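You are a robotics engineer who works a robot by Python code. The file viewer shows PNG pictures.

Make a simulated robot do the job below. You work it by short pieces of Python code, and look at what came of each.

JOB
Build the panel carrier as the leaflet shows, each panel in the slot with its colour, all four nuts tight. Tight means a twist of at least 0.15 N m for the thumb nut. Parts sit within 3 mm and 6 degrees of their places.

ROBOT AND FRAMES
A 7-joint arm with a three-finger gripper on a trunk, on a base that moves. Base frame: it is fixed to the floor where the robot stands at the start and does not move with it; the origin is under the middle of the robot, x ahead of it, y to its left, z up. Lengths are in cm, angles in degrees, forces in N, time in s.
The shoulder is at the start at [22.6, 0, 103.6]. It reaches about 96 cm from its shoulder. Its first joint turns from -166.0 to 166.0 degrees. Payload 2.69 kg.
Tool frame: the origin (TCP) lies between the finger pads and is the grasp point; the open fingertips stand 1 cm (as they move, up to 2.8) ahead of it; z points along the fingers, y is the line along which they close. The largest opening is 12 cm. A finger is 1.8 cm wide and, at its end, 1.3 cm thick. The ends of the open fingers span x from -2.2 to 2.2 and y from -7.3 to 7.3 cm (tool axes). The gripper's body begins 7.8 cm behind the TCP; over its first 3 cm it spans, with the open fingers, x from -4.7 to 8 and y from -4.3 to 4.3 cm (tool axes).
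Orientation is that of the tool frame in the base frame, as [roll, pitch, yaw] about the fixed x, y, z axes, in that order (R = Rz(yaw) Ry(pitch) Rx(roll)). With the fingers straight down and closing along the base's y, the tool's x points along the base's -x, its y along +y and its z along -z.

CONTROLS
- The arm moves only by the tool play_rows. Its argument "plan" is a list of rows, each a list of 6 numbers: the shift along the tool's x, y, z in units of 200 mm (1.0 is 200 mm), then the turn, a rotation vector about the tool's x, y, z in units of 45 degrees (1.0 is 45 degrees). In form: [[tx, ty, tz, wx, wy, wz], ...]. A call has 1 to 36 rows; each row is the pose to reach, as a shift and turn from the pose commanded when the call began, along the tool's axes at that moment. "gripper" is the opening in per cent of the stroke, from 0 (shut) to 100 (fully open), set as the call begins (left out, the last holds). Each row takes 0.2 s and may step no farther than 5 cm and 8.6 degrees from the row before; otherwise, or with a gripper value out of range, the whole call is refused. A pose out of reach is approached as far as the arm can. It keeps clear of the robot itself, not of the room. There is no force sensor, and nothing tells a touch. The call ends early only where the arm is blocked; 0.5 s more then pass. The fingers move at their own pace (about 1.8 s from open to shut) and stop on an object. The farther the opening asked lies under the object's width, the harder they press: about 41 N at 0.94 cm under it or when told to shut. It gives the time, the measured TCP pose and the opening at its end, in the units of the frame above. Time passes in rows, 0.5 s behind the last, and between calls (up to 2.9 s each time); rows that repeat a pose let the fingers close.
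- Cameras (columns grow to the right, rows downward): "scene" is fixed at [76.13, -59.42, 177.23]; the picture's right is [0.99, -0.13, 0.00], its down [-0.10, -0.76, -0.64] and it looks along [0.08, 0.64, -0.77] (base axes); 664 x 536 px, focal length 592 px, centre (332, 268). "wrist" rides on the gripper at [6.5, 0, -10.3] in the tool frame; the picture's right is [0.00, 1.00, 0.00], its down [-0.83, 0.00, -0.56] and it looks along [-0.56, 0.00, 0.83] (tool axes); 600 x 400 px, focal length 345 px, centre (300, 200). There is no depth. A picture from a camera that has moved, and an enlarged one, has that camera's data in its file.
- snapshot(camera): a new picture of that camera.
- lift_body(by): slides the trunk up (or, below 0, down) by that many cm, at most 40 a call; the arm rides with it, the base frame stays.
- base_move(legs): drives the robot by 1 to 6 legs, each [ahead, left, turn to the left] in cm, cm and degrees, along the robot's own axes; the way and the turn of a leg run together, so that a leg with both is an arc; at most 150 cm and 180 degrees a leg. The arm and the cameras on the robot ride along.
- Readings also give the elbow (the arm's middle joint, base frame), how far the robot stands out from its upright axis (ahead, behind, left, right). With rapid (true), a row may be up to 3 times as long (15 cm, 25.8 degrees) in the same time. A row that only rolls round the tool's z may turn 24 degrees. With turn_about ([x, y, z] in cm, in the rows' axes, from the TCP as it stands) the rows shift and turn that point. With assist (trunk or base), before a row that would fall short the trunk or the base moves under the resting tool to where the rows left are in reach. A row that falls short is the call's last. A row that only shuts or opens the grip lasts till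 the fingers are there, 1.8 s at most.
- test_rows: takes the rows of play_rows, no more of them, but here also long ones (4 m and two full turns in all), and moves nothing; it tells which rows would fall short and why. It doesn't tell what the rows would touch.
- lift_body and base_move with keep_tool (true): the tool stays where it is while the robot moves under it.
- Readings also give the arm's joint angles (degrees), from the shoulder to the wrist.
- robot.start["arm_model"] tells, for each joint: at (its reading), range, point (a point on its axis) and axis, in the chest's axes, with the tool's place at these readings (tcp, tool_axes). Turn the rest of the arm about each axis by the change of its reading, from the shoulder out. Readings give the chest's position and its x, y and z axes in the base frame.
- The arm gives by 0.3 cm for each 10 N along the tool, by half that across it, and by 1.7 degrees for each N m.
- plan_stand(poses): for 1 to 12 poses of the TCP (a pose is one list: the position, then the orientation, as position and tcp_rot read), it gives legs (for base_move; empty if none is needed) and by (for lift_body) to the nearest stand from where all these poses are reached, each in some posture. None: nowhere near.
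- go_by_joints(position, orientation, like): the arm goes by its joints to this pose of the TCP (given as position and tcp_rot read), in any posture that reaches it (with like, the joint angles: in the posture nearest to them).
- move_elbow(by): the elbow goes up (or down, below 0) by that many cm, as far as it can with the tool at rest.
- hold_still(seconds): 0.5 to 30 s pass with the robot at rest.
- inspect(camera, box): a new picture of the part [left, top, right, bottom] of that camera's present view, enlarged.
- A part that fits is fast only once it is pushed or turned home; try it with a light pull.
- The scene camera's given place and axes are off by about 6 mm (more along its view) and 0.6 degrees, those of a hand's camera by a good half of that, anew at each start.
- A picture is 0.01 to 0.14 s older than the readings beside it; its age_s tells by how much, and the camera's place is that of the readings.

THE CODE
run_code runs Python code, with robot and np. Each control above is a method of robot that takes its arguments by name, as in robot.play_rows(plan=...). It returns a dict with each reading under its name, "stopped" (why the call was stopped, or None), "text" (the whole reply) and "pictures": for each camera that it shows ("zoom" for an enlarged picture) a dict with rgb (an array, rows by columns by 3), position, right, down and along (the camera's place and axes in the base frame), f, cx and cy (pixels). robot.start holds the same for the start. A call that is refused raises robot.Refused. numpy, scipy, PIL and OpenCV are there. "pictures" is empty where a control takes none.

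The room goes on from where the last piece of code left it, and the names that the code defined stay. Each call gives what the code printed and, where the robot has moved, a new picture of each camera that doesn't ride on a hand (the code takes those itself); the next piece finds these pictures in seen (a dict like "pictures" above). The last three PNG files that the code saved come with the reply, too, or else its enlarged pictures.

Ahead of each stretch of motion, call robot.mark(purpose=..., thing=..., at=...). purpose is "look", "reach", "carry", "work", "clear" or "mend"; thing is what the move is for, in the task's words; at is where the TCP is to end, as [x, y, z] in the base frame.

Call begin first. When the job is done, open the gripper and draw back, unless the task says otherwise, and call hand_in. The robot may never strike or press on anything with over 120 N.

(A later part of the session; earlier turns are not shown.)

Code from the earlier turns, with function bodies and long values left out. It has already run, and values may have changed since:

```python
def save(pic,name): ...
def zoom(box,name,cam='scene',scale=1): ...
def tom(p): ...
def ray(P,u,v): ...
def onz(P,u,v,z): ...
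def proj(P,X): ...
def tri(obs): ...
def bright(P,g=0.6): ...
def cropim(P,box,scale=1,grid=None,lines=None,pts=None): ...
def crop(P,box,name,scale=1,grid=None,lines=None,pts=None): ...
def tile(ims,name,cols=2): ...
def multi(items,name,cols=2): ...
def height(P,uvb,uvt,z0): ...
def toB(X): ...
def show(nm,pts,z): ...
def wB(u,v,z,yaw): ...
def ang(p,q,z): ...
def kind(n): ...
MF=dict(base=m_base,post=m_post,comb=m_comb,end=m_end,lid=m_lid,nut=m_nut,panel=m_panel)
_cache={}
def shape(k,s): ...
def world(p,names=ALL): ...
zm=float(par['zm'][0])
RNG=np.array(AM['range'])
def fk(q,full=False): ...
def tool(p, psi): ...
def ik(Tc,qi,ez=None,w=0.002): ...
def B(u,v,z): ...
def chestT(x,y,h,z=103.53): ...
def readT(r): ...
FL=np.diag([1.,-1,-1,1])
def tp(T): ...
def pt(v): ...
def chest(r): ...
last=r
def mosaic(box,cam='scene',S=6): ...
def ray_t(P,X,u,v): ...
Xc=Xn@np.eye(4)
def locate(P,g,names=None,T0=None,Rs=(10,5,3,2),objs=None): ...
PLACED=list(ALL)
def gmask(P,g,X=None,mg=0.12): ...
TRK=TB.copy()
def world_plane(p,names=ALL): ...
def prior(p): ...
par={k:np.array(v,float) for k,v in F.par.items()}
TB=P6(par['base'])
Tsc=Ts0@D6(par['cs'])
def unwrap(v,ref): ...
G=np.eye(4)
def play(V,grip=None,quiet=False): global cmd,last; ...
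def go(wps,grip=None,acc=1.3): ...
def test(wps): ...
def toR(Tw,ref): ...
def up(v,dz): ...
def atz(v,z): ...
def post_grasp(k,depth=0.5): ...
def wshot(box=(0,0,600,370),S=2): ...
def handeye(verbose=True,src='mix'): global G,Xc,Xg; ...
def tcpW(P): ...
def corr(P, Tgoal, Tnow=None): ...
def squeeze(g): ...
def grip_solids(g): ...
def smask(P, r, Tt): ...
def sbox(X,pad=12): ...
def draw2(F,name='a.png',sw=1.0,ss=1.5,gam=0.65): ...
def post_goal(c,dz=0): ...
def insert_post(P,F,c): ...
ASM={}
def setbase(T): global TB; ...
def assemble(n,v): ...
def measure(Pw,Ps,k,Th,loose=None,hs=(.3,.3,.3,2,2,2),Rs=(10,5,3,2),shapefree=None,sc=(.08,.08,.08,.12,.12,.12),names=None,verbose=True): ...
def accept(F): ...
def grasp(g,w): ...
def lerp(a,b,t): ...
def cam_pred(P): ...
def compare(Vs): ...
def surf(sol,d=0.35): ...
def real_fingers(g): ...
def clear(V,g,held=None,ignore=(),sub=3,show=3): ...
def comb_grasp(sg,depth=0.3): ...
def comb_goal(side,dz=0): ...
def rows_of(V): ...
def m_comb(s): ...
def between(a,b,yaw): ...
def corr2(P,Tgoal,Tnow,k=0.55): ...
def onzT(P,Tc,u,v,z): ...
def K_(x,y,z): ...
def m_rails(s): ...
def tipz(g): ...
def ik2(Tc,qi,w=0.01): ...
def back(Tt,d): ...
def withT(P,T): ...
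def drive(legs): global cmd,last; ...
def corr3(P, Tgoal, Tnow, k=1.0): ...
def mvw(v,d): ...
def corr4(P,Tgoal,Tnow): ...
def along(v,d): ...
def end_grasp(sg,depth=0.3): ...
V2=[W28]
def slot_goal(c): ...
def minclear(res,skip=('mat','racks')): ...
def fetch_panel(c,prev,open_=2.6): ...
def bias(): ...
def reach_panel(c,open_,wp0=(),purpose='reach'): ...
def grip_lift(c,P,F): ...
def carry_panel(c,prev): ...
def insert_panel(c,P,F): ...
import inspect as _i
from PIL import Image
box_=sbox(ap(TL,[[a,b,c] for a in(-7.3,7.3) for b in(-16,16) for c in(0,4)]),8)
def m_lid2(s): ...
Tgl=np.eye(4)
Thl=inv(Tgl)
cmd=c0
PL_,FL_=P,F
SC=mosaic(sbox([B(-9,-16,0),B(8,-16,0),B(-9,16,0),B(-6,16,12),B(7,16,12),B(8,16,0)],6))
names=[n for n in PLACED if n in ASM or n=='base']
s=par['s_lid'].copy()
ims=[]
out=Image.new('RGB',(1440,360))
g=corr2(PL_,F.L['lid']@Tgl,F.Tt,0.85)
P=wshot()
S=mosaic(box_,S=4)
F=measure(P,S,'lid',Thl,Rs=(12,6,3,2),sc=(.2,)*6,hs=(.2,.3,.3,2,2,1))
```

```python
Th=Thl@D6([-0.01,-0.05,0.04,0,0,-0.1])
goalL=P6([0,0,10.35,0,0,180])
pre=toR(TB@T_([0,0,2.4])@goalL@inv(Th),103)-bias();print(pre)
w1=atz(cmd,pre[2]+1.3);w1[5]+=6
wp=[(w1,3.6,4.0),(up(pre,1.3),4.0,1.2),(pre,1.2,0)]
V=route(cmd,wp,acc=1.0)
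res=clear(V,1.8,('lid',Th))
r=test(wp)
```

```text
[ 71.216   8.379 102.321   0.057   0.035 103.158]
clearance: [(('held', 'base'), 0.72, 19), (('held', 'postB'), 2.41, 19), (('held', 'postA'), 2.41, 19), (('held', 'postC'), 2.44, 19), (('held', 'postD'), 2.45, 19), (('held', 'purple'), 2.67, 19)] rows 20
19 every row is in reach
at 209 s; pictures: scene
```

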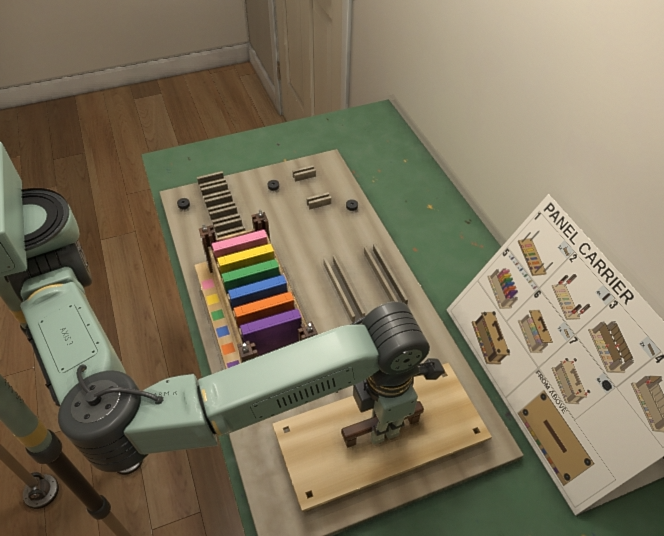

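```python
go(wp,acc=1.0);assert last['finger_gap']>1.5
boxC=sbox([B(-9,-16,0),B(8,-16,0),B(-9,16,0),B(-8,16,14),B(8,16,14),B(8,16,0)],6)
P=wshot();S=mosaic(boxC)
F=measure(P,S,'lid',Th,Rs=(16,8,4,2),sc=(.2,)*6,hs=(.1,.3,.2,2,2,0.7))
F.draw(0,scale=1.0,gam=0.65).save('w1.png');F.draw(1,scale=1.0,gam=0.7).save('s1.png');print(toD6(inv(Th)@F.Th))
```

```text
rows 20 t 213.7 cmd [ 71.216   8.379 102.321   0.057   0.035 103.158] err [ 0.154 -0.079 -0.001 -0.132 -0.155  0.042] gap 1.7 q [81.0, 106.0, -59.7, 125.5, -58.8, 103.5, -37.5] elb [54.5, -21.96, 115.32]
c [ 0.178 -0.01   0.088 -0.062 -0.012 -0.001] sd [0.088 0.018 0.095 0.139 0.19  0.103]
h [-0.002  0.047  0.046  0.252  0.117  0.043] sd [0.007 0.052 0.019 0.298 0.091 0.077]
base [-0.001  0.     0.     0.     0.     0.   ] sd [0.009 0.007 0.042]
{(0, 'held'): (113, 0.34), (1, 'base'): (228, 0.16), (1, 'nut2'): (1, 1.46), (1, 'postA'): (114, 0.24), (1, 'postB'): (121, 0.41), (1, 'end1'): (101, 0.31), (1, 'held'): (316, 0.31)}
held in board [  0.113   0.041  12.694  -0.302  -0.215 179.956]
tcp - cmd [ 0.059  0.11  -0.134 -0.079 -0.177  0.054]
[-0.002  0.047  0.046  0.252  0.117  0.043]
at 214 s; pictures: scene, w1.png, s1.png
```

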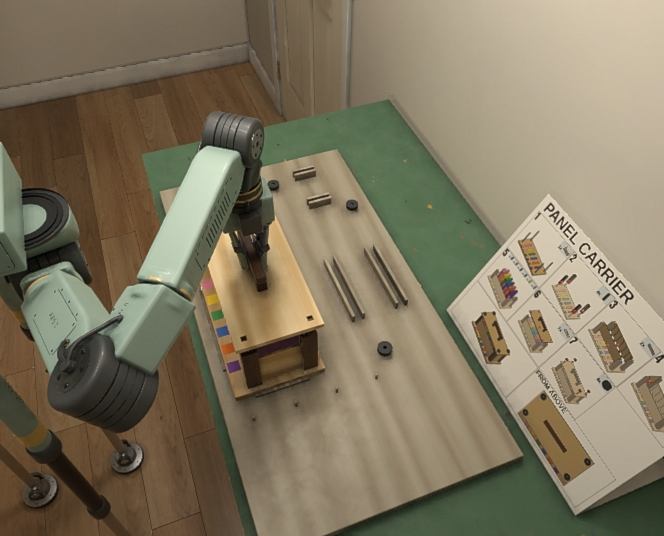

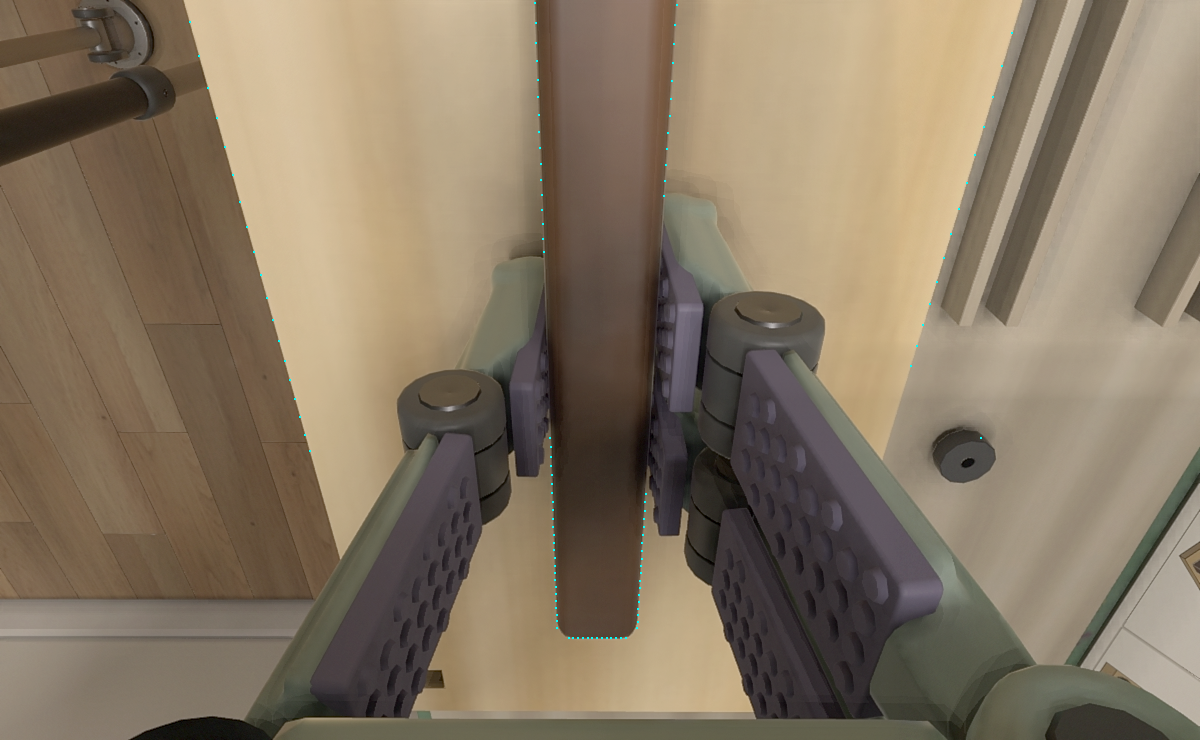

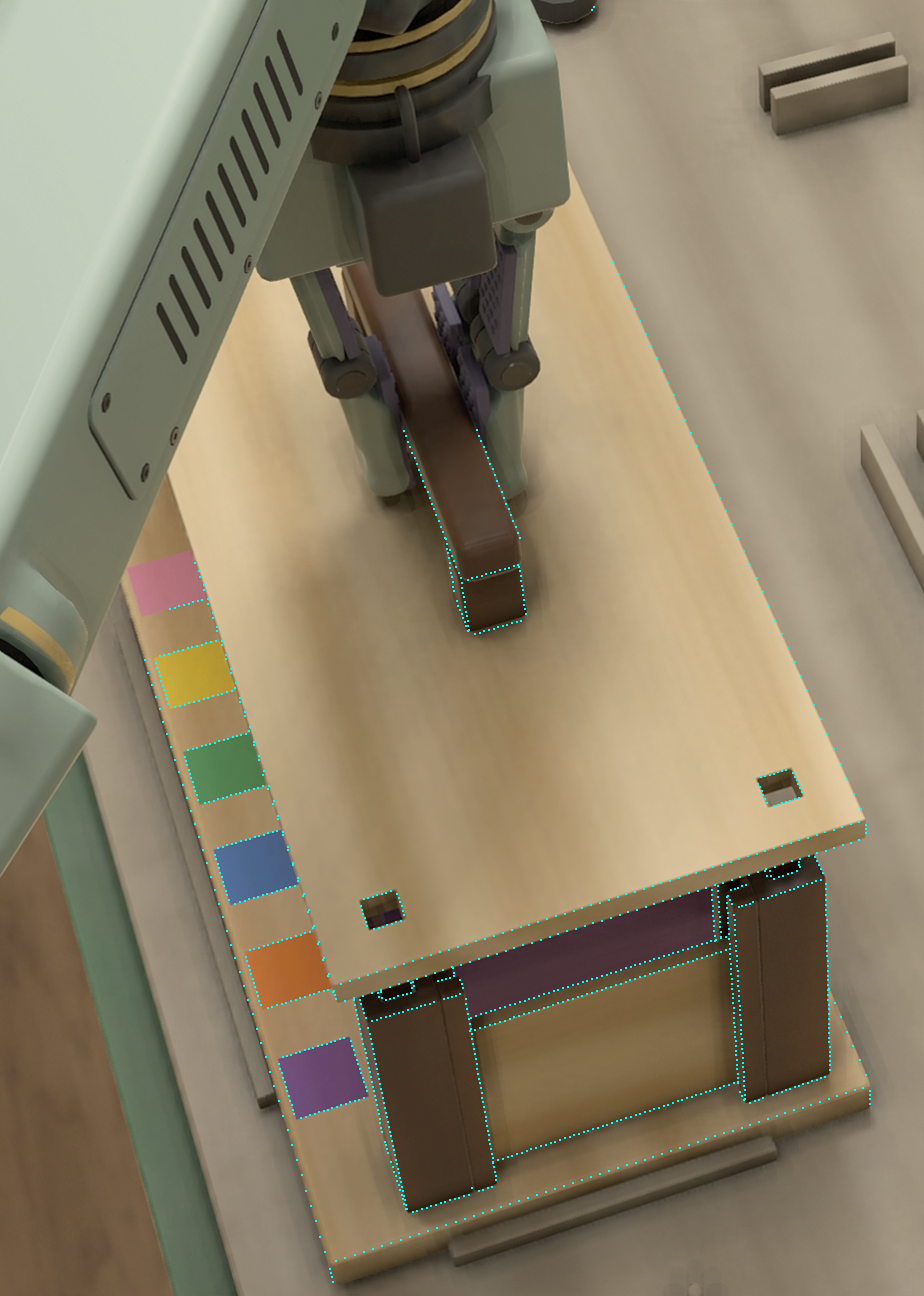

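```python
accept(F);V2.append(P);Th=F.Th
g=corr2(P,TB@goalL@inv(Th),F.Tt,0.6);print(g-cmd)
go([(up(g,2.1),0.35,0.05),(up(g,0.8),0.5,0),(up(g,-0.06),0.35,0)],acc=0.6)
P=wshot();S=mosaic(boxC)
F=measure(P,S,'lid',Th,Rs=(16,8,4,2),sc=(.2,)*6,hs=(.1,.3,.3,2,2,0.7))
F.draw(1,scale=1.0,gam=0.7).save('s1.png');print(toD6(inv(Th)@F.Th))
```

```text
[-0.054 -0.048 -2.376  0.237  0.243  0.019]
rows 7 t 215.3 cmd [ 71.162   8.331  99.884   0.295   0.279 103.178] err [ 0.038 -0.091  0.026 -0.025 -0.113 -0.077] gap 1.7 q [81.5, 104.1, -62.1, 127.9, -61.0, 102.0, -37.2] elb [54.31, -22.49, 114.24]
c [ 0.147  0.019  0.029 -0.069 -0.004  0.001] sd [0.087 0.018 0.098 0.141 0.19  0.105]
h [ 0.001  0.008 -0.001 -0.026 -0.031  0.017] sd [0.007 0.05  0.019 0.299 0.09  0.078]
base [0.001 0.    0.    0.    0.    0.004] sd [0.01  0.008 0.049]
{(0, 'held'): (113, 0.33), (1, 'base'): (204, 0.15), (1, 'nut2'): (1, 1.47), (1, 'postA'): (76, 0.49), (1, 'postB'): (74, 0.45), (1, 'end1'): (100, 0.3), (1, 'held'): (307, 0.28)}
held in board [ -0.033   0.047  10.365   0.035   0.03  179.919]
tcp - cmd [-0.009  0.121 -0.025 -0.062 -0.141 -0.015]
[ 0.001  0.008 -0.001 -0.026 -0.031  0.017]
at 215 s; pictures: scene, s1.png
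```

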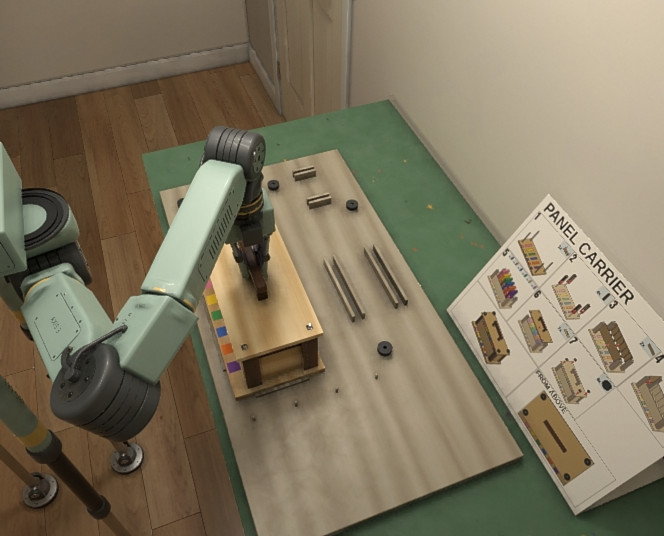

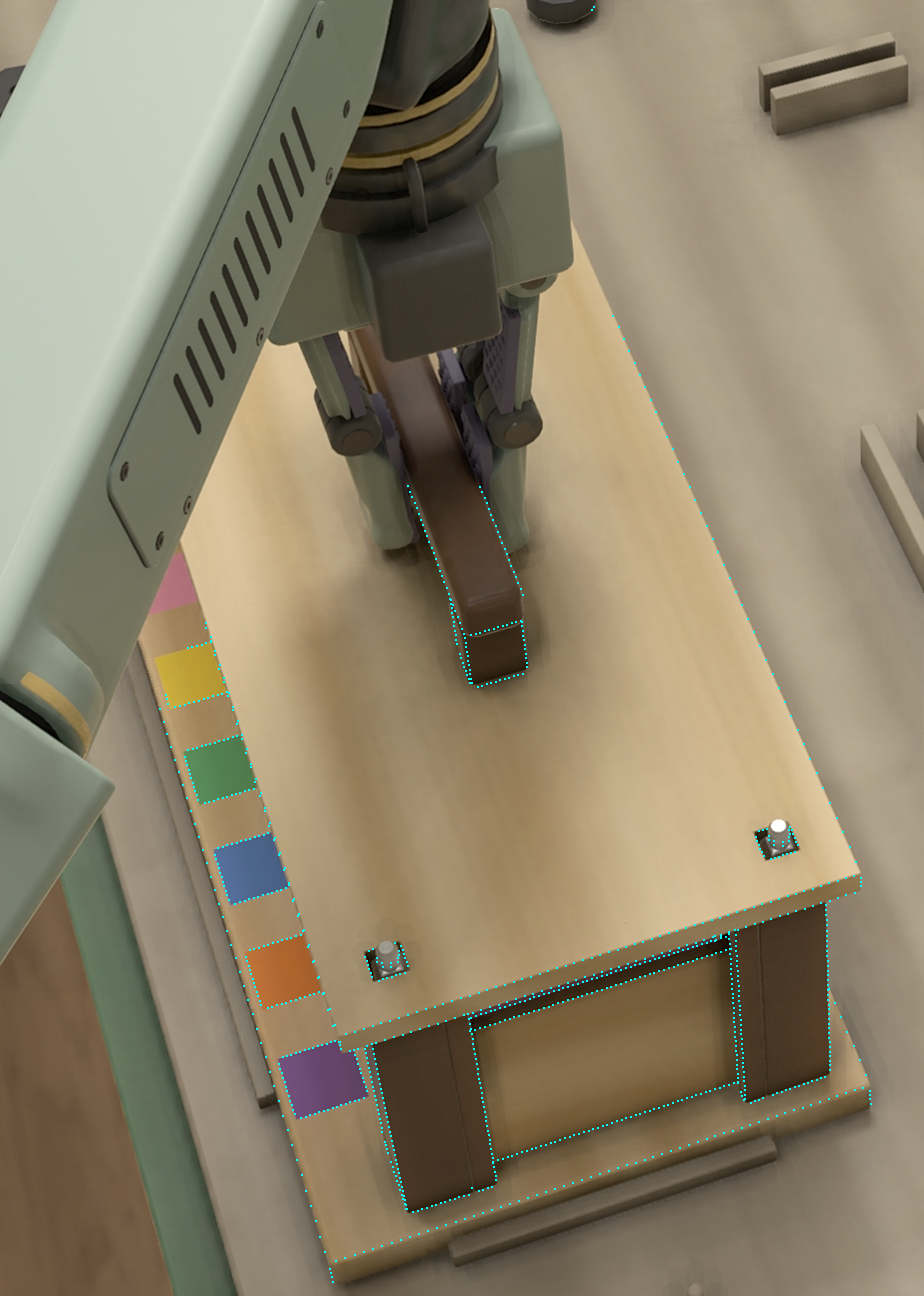

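```python
accept(F);V2.append(P);v=toP6(inv(TB)@F.To);assemble('lid',[v[0],v[1],10.35,0,0,v[5]])
A=mosaic((520,345,640,440));Image.fromarray(A['rgb']).resize((1440,1140),Image.BICUBIC).save('s1.png')
A2=mosaic((500,380,620,495));Image.fromarray(A2['rgb']).resize((1080,1035),Image.BICUBIC).save('s2.png')
ims=[]
for n in['nut1','nut2','nut3','nut4']:
    bx=sbox([par[n][:3]+[0,0,.7]],14);N=mosaic(bx)
    ims.append(Image.fromarray((255*(N['rgb']/255.)**0.45).astype(np.uint8)).resize((420,420),Image.BICUBIC))
out=Image.new('RGB',(1680,420))
for i,im in enumerate(ims):out.paste(im,(420*i,0))
out.save('s3.png')
```

```text
at 215 s; pictures: s1.png, s2.png, s3.png
```

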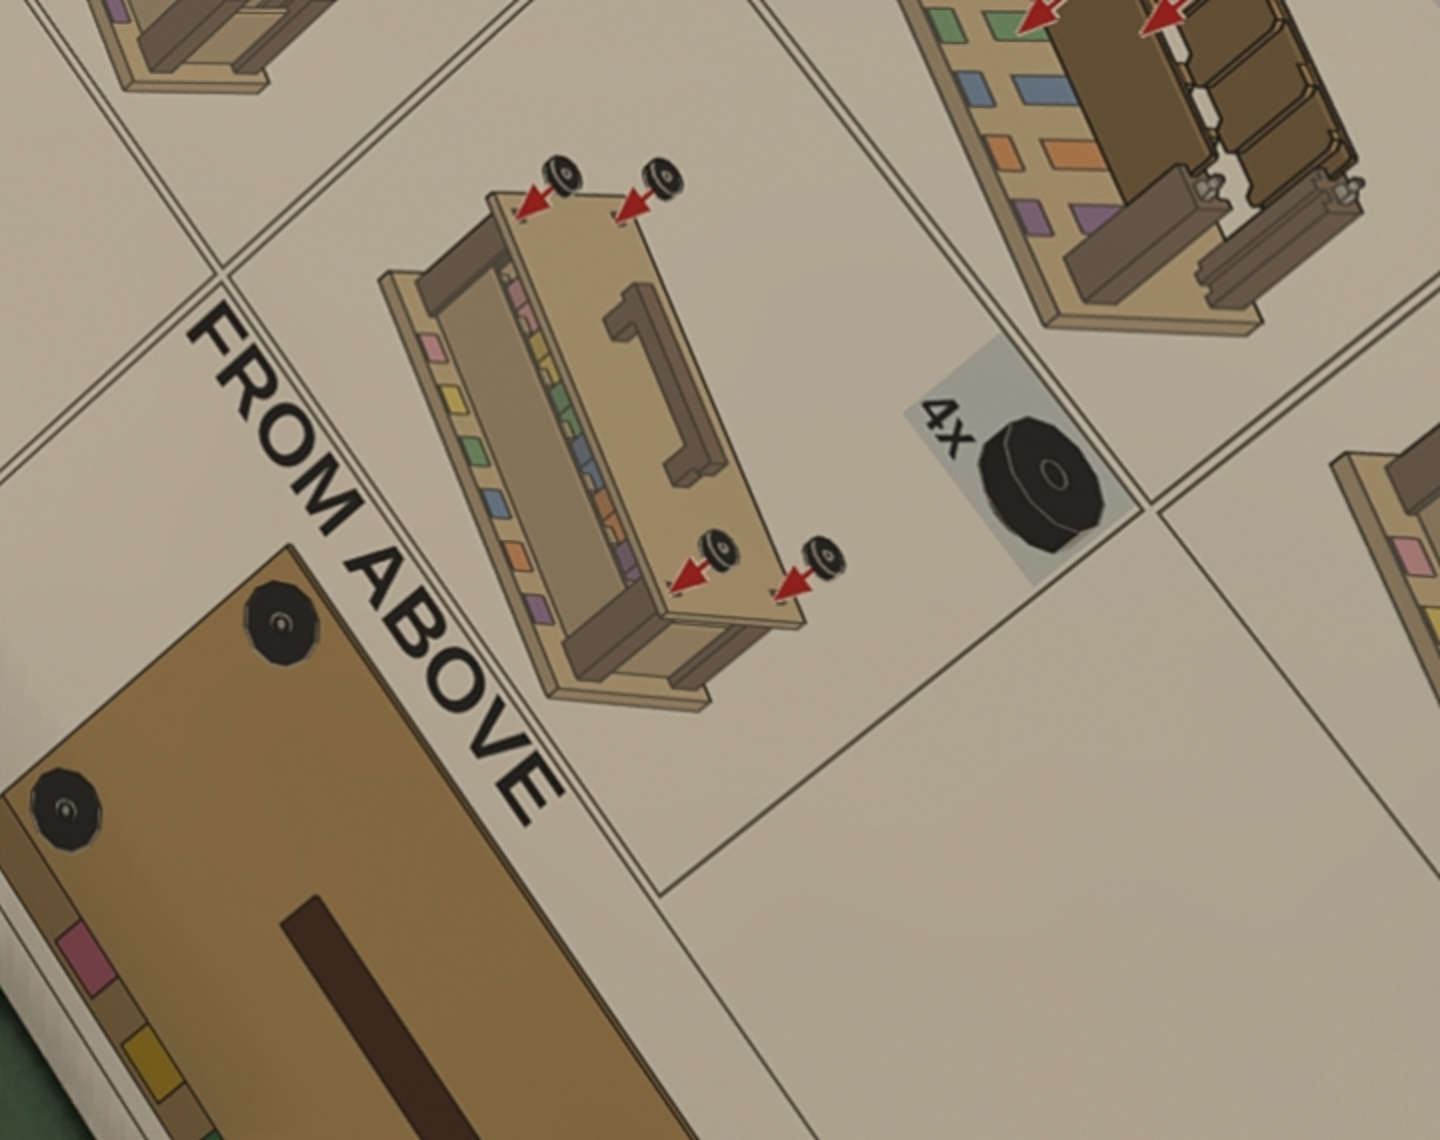

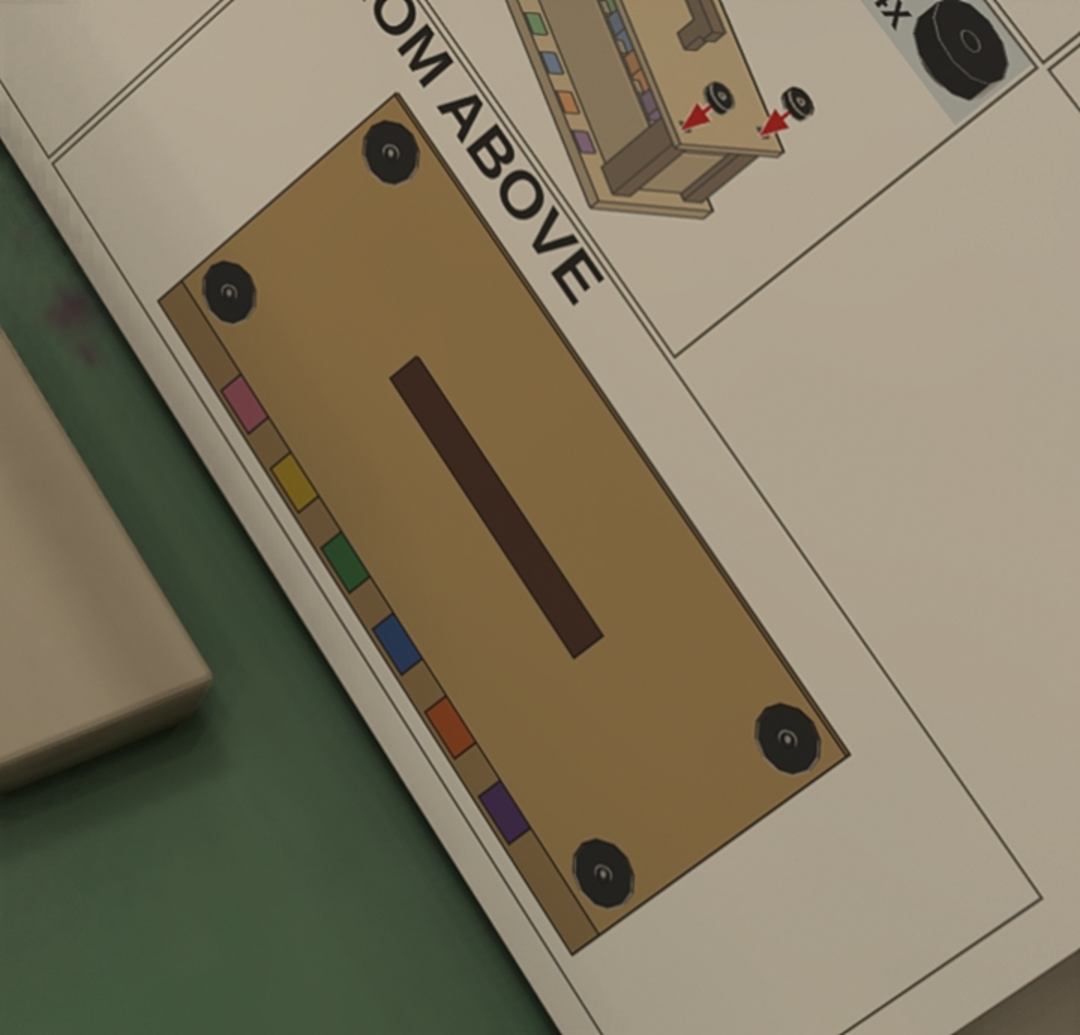

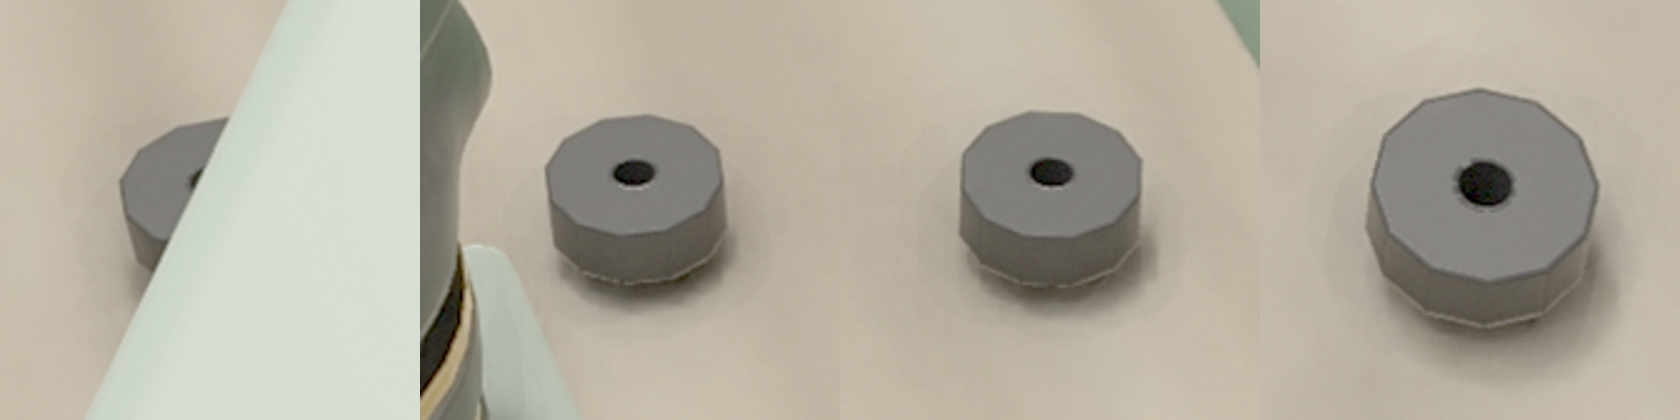

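```python
import vis,mot
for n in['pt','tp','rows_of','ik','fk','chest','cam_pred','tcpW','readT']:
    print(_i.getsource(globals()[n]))
print(last['text'])
for n in['nut1','nut2','nut3','nut4']:print(n,toP6(inv(TB)@P6(par[n])))
```

```text
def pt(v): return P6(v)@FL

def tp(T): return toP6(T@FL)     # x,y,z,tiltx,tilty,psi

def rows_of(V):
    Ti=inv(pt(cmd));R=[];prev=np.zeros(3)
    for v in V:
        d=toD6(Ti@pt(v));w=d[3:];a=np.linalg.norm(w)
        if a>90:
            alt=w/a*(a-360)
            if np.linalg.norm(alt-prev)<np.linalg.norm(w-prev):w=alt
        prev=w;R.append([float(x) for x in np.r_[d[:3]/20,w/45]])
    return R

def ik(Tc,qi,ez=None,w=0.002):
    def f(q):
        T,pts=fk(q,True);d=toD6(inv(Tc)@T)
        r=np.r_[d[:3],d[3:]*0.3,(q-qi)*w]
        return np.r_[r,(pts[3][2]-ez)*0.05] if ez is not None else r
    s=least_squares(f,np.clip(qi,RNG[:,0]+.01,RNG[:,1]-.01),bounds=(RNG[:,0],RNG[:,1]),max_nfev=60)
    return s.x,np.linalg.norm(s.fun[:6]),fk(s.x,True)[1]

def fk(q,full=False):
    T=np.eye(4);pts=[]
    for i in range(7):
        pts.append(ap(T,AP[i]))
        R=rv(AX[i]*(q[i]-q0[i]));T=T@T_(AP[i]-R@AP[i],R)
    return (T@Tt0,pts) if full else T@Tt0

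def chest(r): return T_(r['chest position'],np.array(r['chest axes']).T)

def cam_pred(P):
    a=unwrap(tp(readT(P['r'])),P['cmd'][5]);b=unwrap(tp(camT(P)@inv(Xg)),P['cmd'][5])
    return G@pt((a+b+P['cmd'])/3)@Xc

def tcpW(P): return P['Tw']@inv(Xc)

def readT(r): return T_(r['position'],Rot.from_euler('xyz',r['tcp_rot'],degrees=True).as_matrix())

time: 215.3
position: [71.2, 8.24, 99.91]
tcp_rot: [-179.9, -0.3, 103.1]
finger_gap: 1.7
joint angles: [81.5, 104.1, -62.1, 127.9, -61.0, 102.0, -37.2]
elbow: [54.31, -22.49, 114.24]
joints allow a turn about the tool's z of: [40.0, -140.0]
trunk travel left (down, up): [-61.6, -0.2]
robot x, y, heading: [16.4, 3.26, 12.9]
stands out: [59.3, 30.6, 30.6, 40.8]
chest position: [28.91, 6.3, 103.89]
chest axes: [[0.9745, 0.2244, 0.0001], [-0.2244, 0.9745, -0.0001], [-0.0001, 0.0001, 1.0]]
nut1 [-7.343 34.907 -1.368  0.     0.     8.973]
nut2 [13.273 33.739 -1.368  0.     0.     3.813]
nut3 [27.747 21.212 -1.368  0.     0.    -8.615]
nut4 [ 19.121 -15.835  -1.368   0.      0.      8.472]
at 215 s; pictures: none, as the robot has not moved
```

```python
for P_ in V2[::2]:
    r=P_['r'];print(r['joint angles'],r["joints allow a turn about the tool's z of"],P_['cmd'][5])
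print(RNG)
for a in(60,120,180,200,-120,-135):
    n=int(np.ceil(abs(a)/24))
    print(a,robot.test_rows(plan=[[0,0,0,0,0,a*(i+1)/n/45] for i in range(n)])['text'])
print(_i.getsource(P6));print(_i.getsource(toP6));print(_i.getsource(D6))
```

```text
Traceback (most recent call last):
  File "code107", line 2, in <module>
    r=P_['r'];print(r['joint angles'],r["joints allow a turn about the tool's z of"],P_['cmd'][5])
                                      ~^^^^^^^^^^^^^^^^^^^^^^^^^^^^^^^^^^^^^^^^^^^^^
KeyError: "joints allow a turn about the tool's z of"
at 215 s; pictures: none, as the robot has not moved
```

```python
for P_ in V2:
    r=P_['r'];print(r['joint angles'],r.get("joints allow a turn about the tool's z of"),P_['cmd'][5])
print(RNG)
for a in(60,120,180,200,-120,-135):
    n=int(np.ceil(abs(a)/24))
    print(a,robot.test_rows(plan=[[0,0,0,0,0,a*(i+1)/n/45] for i in range(n)])['text'])
```

```text
[22.1, 108.8, -78.4, 76.5, -73.7, 104.8, 58.0] None 13.474256192236794
[97.3, 109.1, -65.3, 115.0, -61.7, 102.7, 24.6] [10.0, -200.0] 13.340250008886471
[97.5, 107.7, -66.7, 116.2, -63.0, 101.5, 24.8] [20.0, -200.0] 13.246019557743768
[98.2, 101.8, -76.8, 123.6, -72.9, 94.2, 26.9] [80.0, -200.0] 13.293419857760153
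[11.6, 105.4, -93.3, 77.4, -74.2, 90.1, 64.9] [110.0, -230.0] 13.165075187047709
[58.8, 111.7, -60.4, 125.1, -55.0, 99.6, 75.2] [100.0, -250.0] 13.004665254685571
[58.9, 110.5, -62.4, 126.8, -57.0, 97.8, 75.4] [100.0, -250.0] 13.030883976659908
[58.8, 104.8, -74.2, 134.2, -68.3, 90.3, 77.7] [100.0, -250.0] 12.98940285141385
[92.6, 106.4, -61.8, 118.6, -61.2, 105.4, 33.6] [30.0, -210.0] 13.116058527505738
[94.6, 104.9, -71.7, 125.6, -68.1, 96.3, 34.6] [40.0, -210.0] 13.044620777377085
[89.4, 108.8, -61.1, 121.7, -59.3, 103.6, 40.4] [10.0, -210.0] 13.11287774097056
[90.2, 103.7, -69.8, 129.0, -67.8, 97.2, 42.2] [50.0, -220.0] 13.122615651093493
[82.9, 106.4, -58.8, 123.7, -59.0, 105.8, 49.1] [20.0, -220.0] 13.09016910912149
[85.1, 105.0, -69.4, 131.0, -66.3, 96.2, 49.3] [40.0, -220.0] 13.108982694010916
[11.0, 109.2, -82.7, 108.6, -69.5, 92.0, 98.6] [80.0, -270.0] 13.268935166601256
[76.7, 106.7, -58.1, 125.2, -58.1, 105.5, 57.1] [30.0, -230.0] 13.138716595059874
[79.6, 105.4, -67.5, 132.4, -64.5, 96.5, 56.8] [40.0, -230.0] 13.12880781987809
[49.0, 110.6, -75.6, 130.5, -65.6, 88.5, 83.2] [90.0, -260.0] 13.161907949824228
[70.6, 106.6, -59.0, 126.6, -57.8, 104.4, 64.0] [40.0, -240.0] 13.198828498321529
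[71.2, 102.1, -68.7, 133.6, -67.2, 98.3, 65.7] [80.0, -240.0] 13.171562641061625
[32.2, 108.0, -78.0, 123.6, -68.3, 91.6, 92.9] [80.0, -270.0] 13.207967892929352
[62.9, 107.2, -59.3, 126.3, -57.9, 104.5, 71.5] [60.0, -250.0] 13.156439683792232
[63.7, 102.9, -68.5, 133.4, -66.6, 98.6, 73.1] [100.0, -250.0] 13.100830782905144
[81.0, 106.0, -59.7, 125.5, -58.8, 103.5, -37.5] [30.0, -140.0] 103.15831893923045
[81.5, 104.1, -62.1, 127.9, -61.0, 102.0, -37.2] [40.0, -140.0] 103.17762253698095
[[-164.  164.]
 [ -66.  124.]
 [-147.  147.]
 [   2.  147.]
 [-164.  164.]
 [-115.  115.]
 [-172.  172.]]
60 every row is in reach
120 every row is in reach
180 every row is in reach
200 every row is in reach
-120 every row is in reach
-135 every row is in reach
at 215 s; pictures: scene
```

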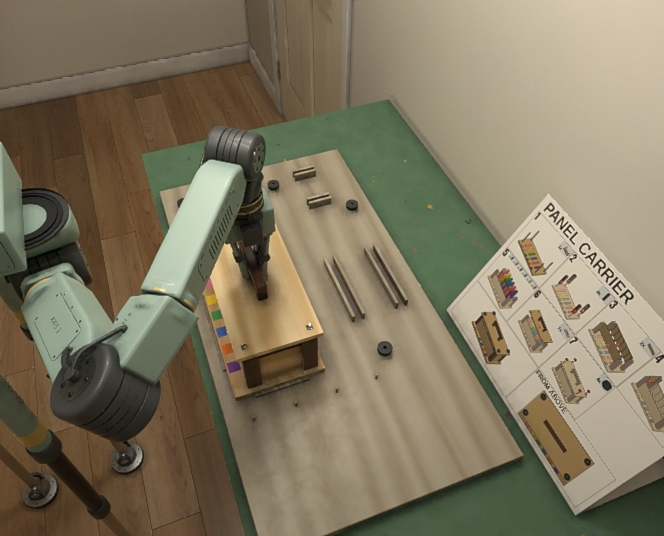

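```python
def armclear(v,qi=None,ez=None):
    C=G@chest(last);q,e,pts=ik(inv(chest(last))@pt(v),np.array(last['joint angles'] if qi is None else qi,float),None if ez is None else ez-chest(last)[2,3])
    return q,e,ap(C,np.array(pts))
def nut_goal(n,psi,h=3.12): return toR(pt([*par[n][:2],zm+h,0,0,psi]),psi)
g=nut_goal('nut4',130)-bias();print(g,bias())
t1=up(cmd,5.2);t1[3:5]=0
m=lerp(t1,g,0.72);m[2]=101.5
wp=[(up(cmd,3.0),2.6,0),(t1,4,1.6),(m,4.4,4),(up(g,5.5),4.0,2.5),(up(g,0.5),2.0,0)]
V=route(cmd,wp);res=clear(V,4.0);test(wp)
print(armclear(g))
```

```text
[ 93.434  -2.668  87.086   0.068   0.064 130.127] [ 0.002  0.047 -0.043 -0.062 -0.099  0.08 ]
clearance: [(('hand', 'nut4'), 0.6, 14), (('hand', 'lid'), 0.78, 5), (('hand', 'mat'), 0.88, 14), (('hand', 'blue'), 1.93, 0), (('hand', 'green'), 1.94, 0), (('hand', 'yellow'), 2.83, 0)] rows 15
15 every row is in reach
(array([ 69.197,  94.699, -85.004,  88.891, -85.273,  95.086, -97.052]), np.float64(0.0013632985071927591), array([[ 39.146,   8.711, 113.907],
       [ 39.141,   8.709, 103.907],
       [ 45.097,  -0.263, 104.792],
       [ 61.893, -19.223, 107.158],
       [ 73.416, -15.962, 108.454],
       [ 93.906,  -2.736, 110.61 ],
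       [ 93.896,  -2.719, 103.61 ]]))
at 215 s; pictures: scene
```

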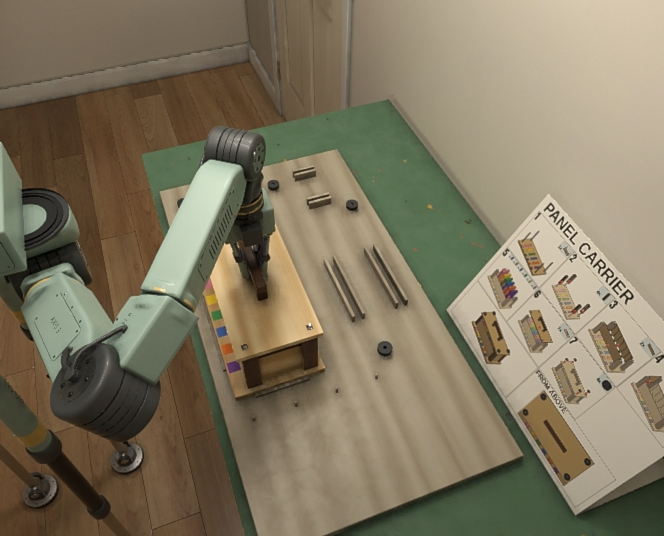

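```python
t1=up(cmd,6.0);t1[3:5]=0
wp=[(up(cmd,3.0),2.6,0),(t1,4,1.8),(m,4.4,4),(up(g,5.5),4.0,2.5),(up(g,0.4),2.0,0)]
assert minclear(clear(route(cmd,wp),4.0))>0.5
robot.mark(purpose='clear',thing='lid',at=list(t1[:3]))
squeeze(4.0)
robot.mark(purpose='reach',thing='thumb nut',at=list(g[:3]))
go(wp)
P=wshot();PN=wshot((225,60,375,190),6);S=mosaic(boxC)
Image.fromarray((255*(PN['rgb']/255.)**0.5).astype(np.uint8)).save('w2.png')
overlay(P,cam_pred(P),world(par,PLACED),gam=0.6).save('w1.png')
overlay(S,Tsc,world(par,PLACED),gam=0.7).save('s1.png')
```

```text
clearance: [(('hand', 'nut4'), 0.6, 14), (('hand', 'mat'), 0.78, 14), (('hand', 'lid'), 0.82, 0), (('hand', 'blue'), 1.93, 0), (('hand', 'green'), 1.95, 0), (('hand', 'yellow'), 2.83, 0)] rows 15
rows 1 t 216.1 cmd [ 71.162   8.331  99.884   0.295   0.279 103.178] err [-0.012 -0.071 -0.194 -0.025 -0.113 -0.077] gap 3.96 q [81.5, 104.1, -62.2, 128.0, -61.1, 101.9, -37.1] elb [54.24, -22.42, 114.08]
rows 15 t 219.4 cmd [ 93.434  -2.668  87.486   0.068   0.064 130.127] err [-0.034 -0.122 -0.086  0.227  0.052 -0.127] gap 3.96 q [69.2, 95.3, -85.0, 88.4, -84.4, 95.1, -97.3] elb [61.55, -19.33, 107.5]
at 219 s; pictures: scene, w2.png, w1.png, s1.png
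```

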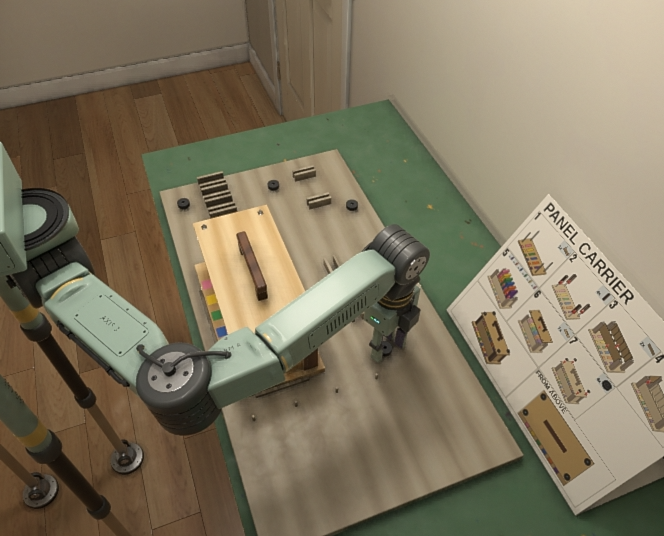

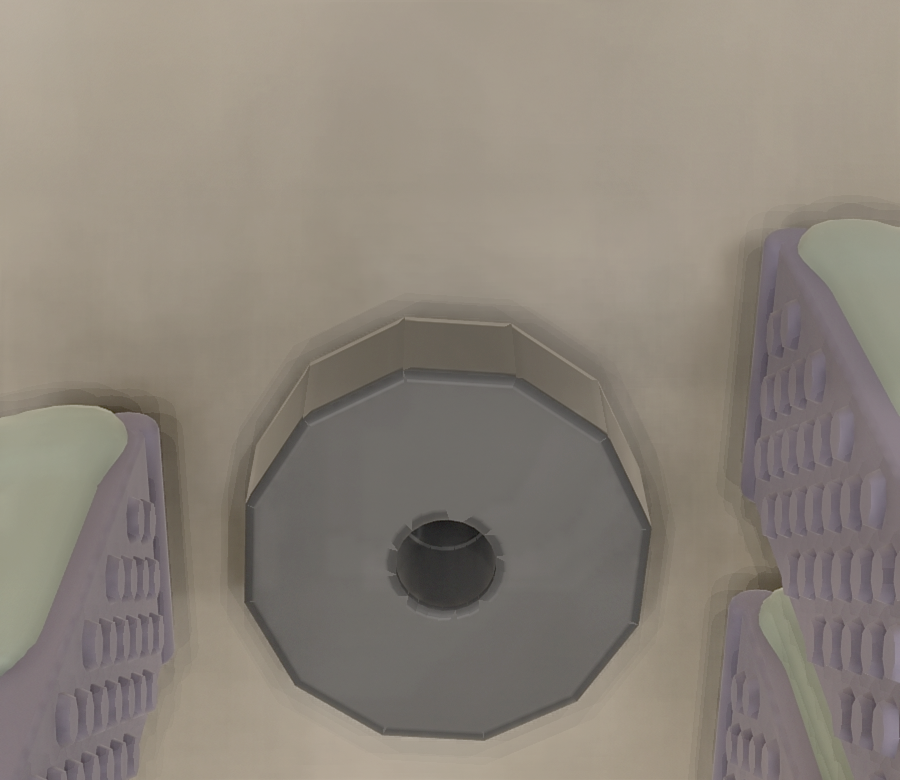

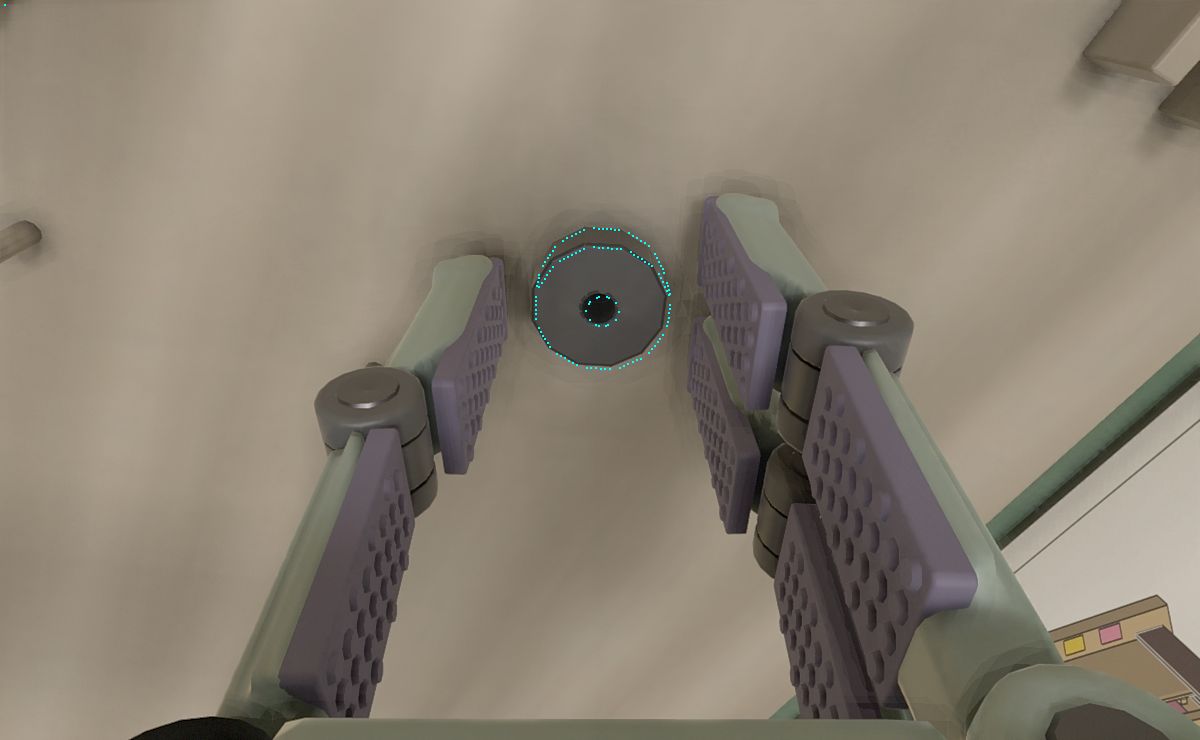

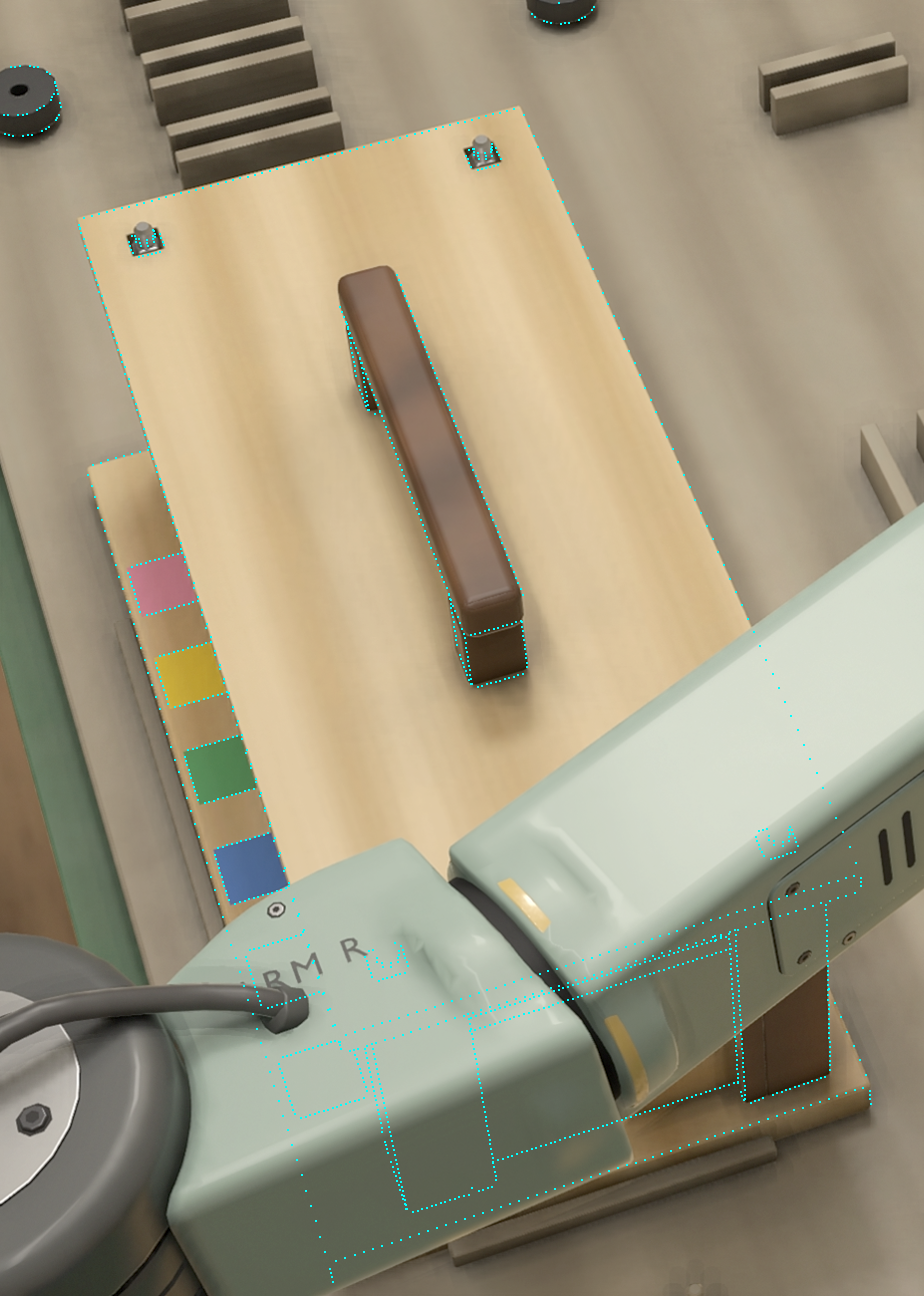

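```python
def m_nut2(s):
    r,z0,z1,rh=s;c=0.035
    return [solid([ngon(12,r-c,z0),ngon(12,r,z0+c),ngon(12,r,z1-c),ngon(12,r-c,z1)],skip=[('v',0),('v',2)]),decal(ngon(16,rh,z1))]
MF['nut']=m_nut2;_cache.clear()
def nutfit(PN,Th0,sg=(.2,.2,.1,1,1,15),free_s=None,Rs=(24,12,6,4),yaws=(0,10,20)):
    best=None;s0=par['s_nut'].copy();gs=grip_solids(PN['g'])
    for y in yaws:
        T0=Th0@D6([0,0,0,0,0,y])
        fr=dict(h=None)
        if free_s:fr['s']=free_s
        F=Fit(dict(h=np.zeros(6),s=s0.copy()),[dict(P=PN,cam=lambda p:Xc,objs=lambda p,T0=T0:{'held':(T0@D6(p['h']),shape('nut',p['s']))})],fr,lambda p:np.r_[p['h']/np.array(sg),(p['s']-s0)/0.05]).run(Rs=Rs,step=10,thr=0.8,wt=0.25)
        r=np.concatenate(list(F.resid(True).values()));F.q=np.mean(np.minimum(np.abs(r),2));F.Th=T0@D6(F.par['h'])
        if best is None or F.q<best.q:best=F
    best.v=toP6(FL@best.Th)
    return best
Tt=cam_pred(P)@inv(Xc);Th0=inv(Tt)@P6(par['nut4'])
par['s_nut']=np.array([1.39,0.40,1.46,0.31])
N=nutfit(PN,Th0,sg=(.2,.2,.04,.2,.2,15),free_s=[0,1,3],yaws=(0,));N.report();print(N.v,toP6(FL@Th0),N.q)
N.draw(0,gam=0.5).save('w2.png')
```

```text
h [-0.092  0.015 -0.001  0.009 -0.007  0.138] sd [0.008 0.019 0.04  0.187 0.19  0.746]
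s [1.392 0.443 1.46  0.332] sd [0.005 0.021 0.013]
{(0, 'held'): (305, 0.94)}
[   0.168    0.026   -3.527    0.041    0.272 -108.209] [   0.125   -0.057   -3.526    0.051    0.279 -108.346] 1.1050994841409691
at 219 s; pictures: w2.png
```

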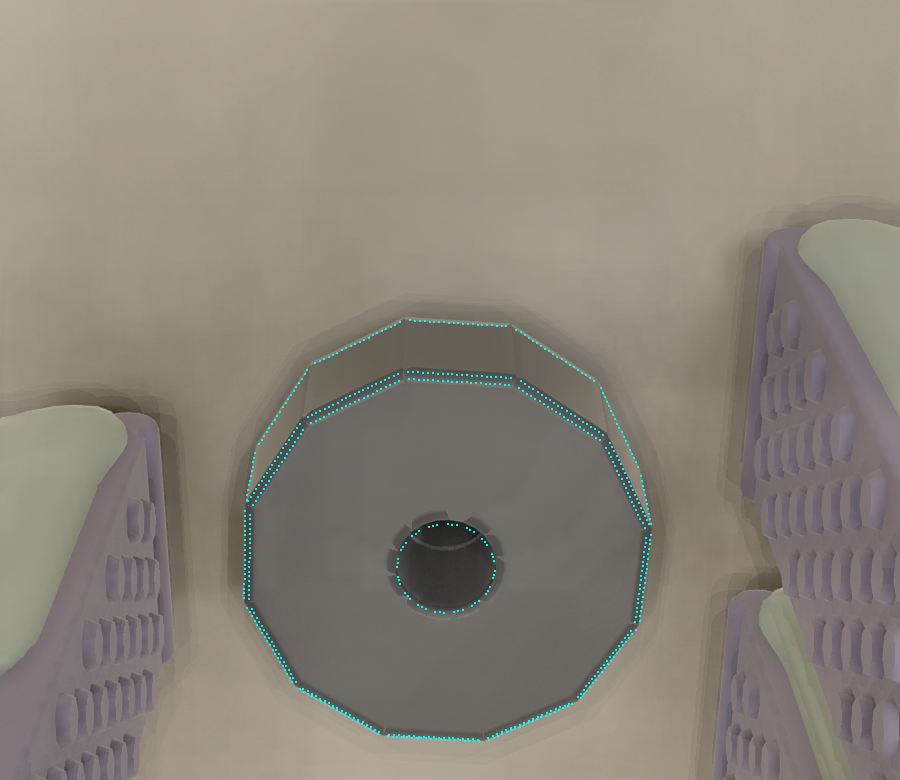

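```python
par['s_nut']=np.array([1.392,0.44,1.46,0.33])
Thn0=FL@T_([0,0,-3.12])
def nut_grip_goal(N,k=0.85):
    d=(pt(cmd)[:3,:3]@(N.Th[:3,3]-Thn0[:3,3]));g=cmd.copy();g[:2]+=k*d[:2];g[2]+=d[2];return g
g=nut_grip_goal(N);print(g-cmd)
play([g,g],grip=1.6)
PN=wshot((225,60,375,200),6)
N2=nutfit(PN,Thn0@D6([0,0,0,0,0,N.v[5]]),sg=(.2,.2,.15,1.5,1.5,15),yaws=(0,));N2.report();print(N2.v,N2.q)
N2.draw(0,gam=0.5).save('w2.png')
```

```text
[-0.109  0.095 -0.407  0.     0.     0.   ]
rows 2 t 220.0 cmd [ 93.325  -2.572  87.079   0.068   0.064 130.127] err [-0.025 -0.098 -0.049  0.227  0.052 -0.127] gap 2.68 q [69.4, 95.0, -85.3, 89.0, -84.7, 94.7, -97.0] elb [61.25, -19.52, 107.31]
h [-0.009  0.037  0.134 -0.79   0.151 -0.312] sd [0.01  0.014 0.022 0.329 0.416 0.65 ]
{(0, 'held'): (317, 0.66)}
[   0.037   -0.003   -2.986    0.392    0.702 -108.521] 0.8710508405396742
at 220 s; pictures: scene, w2.png
```

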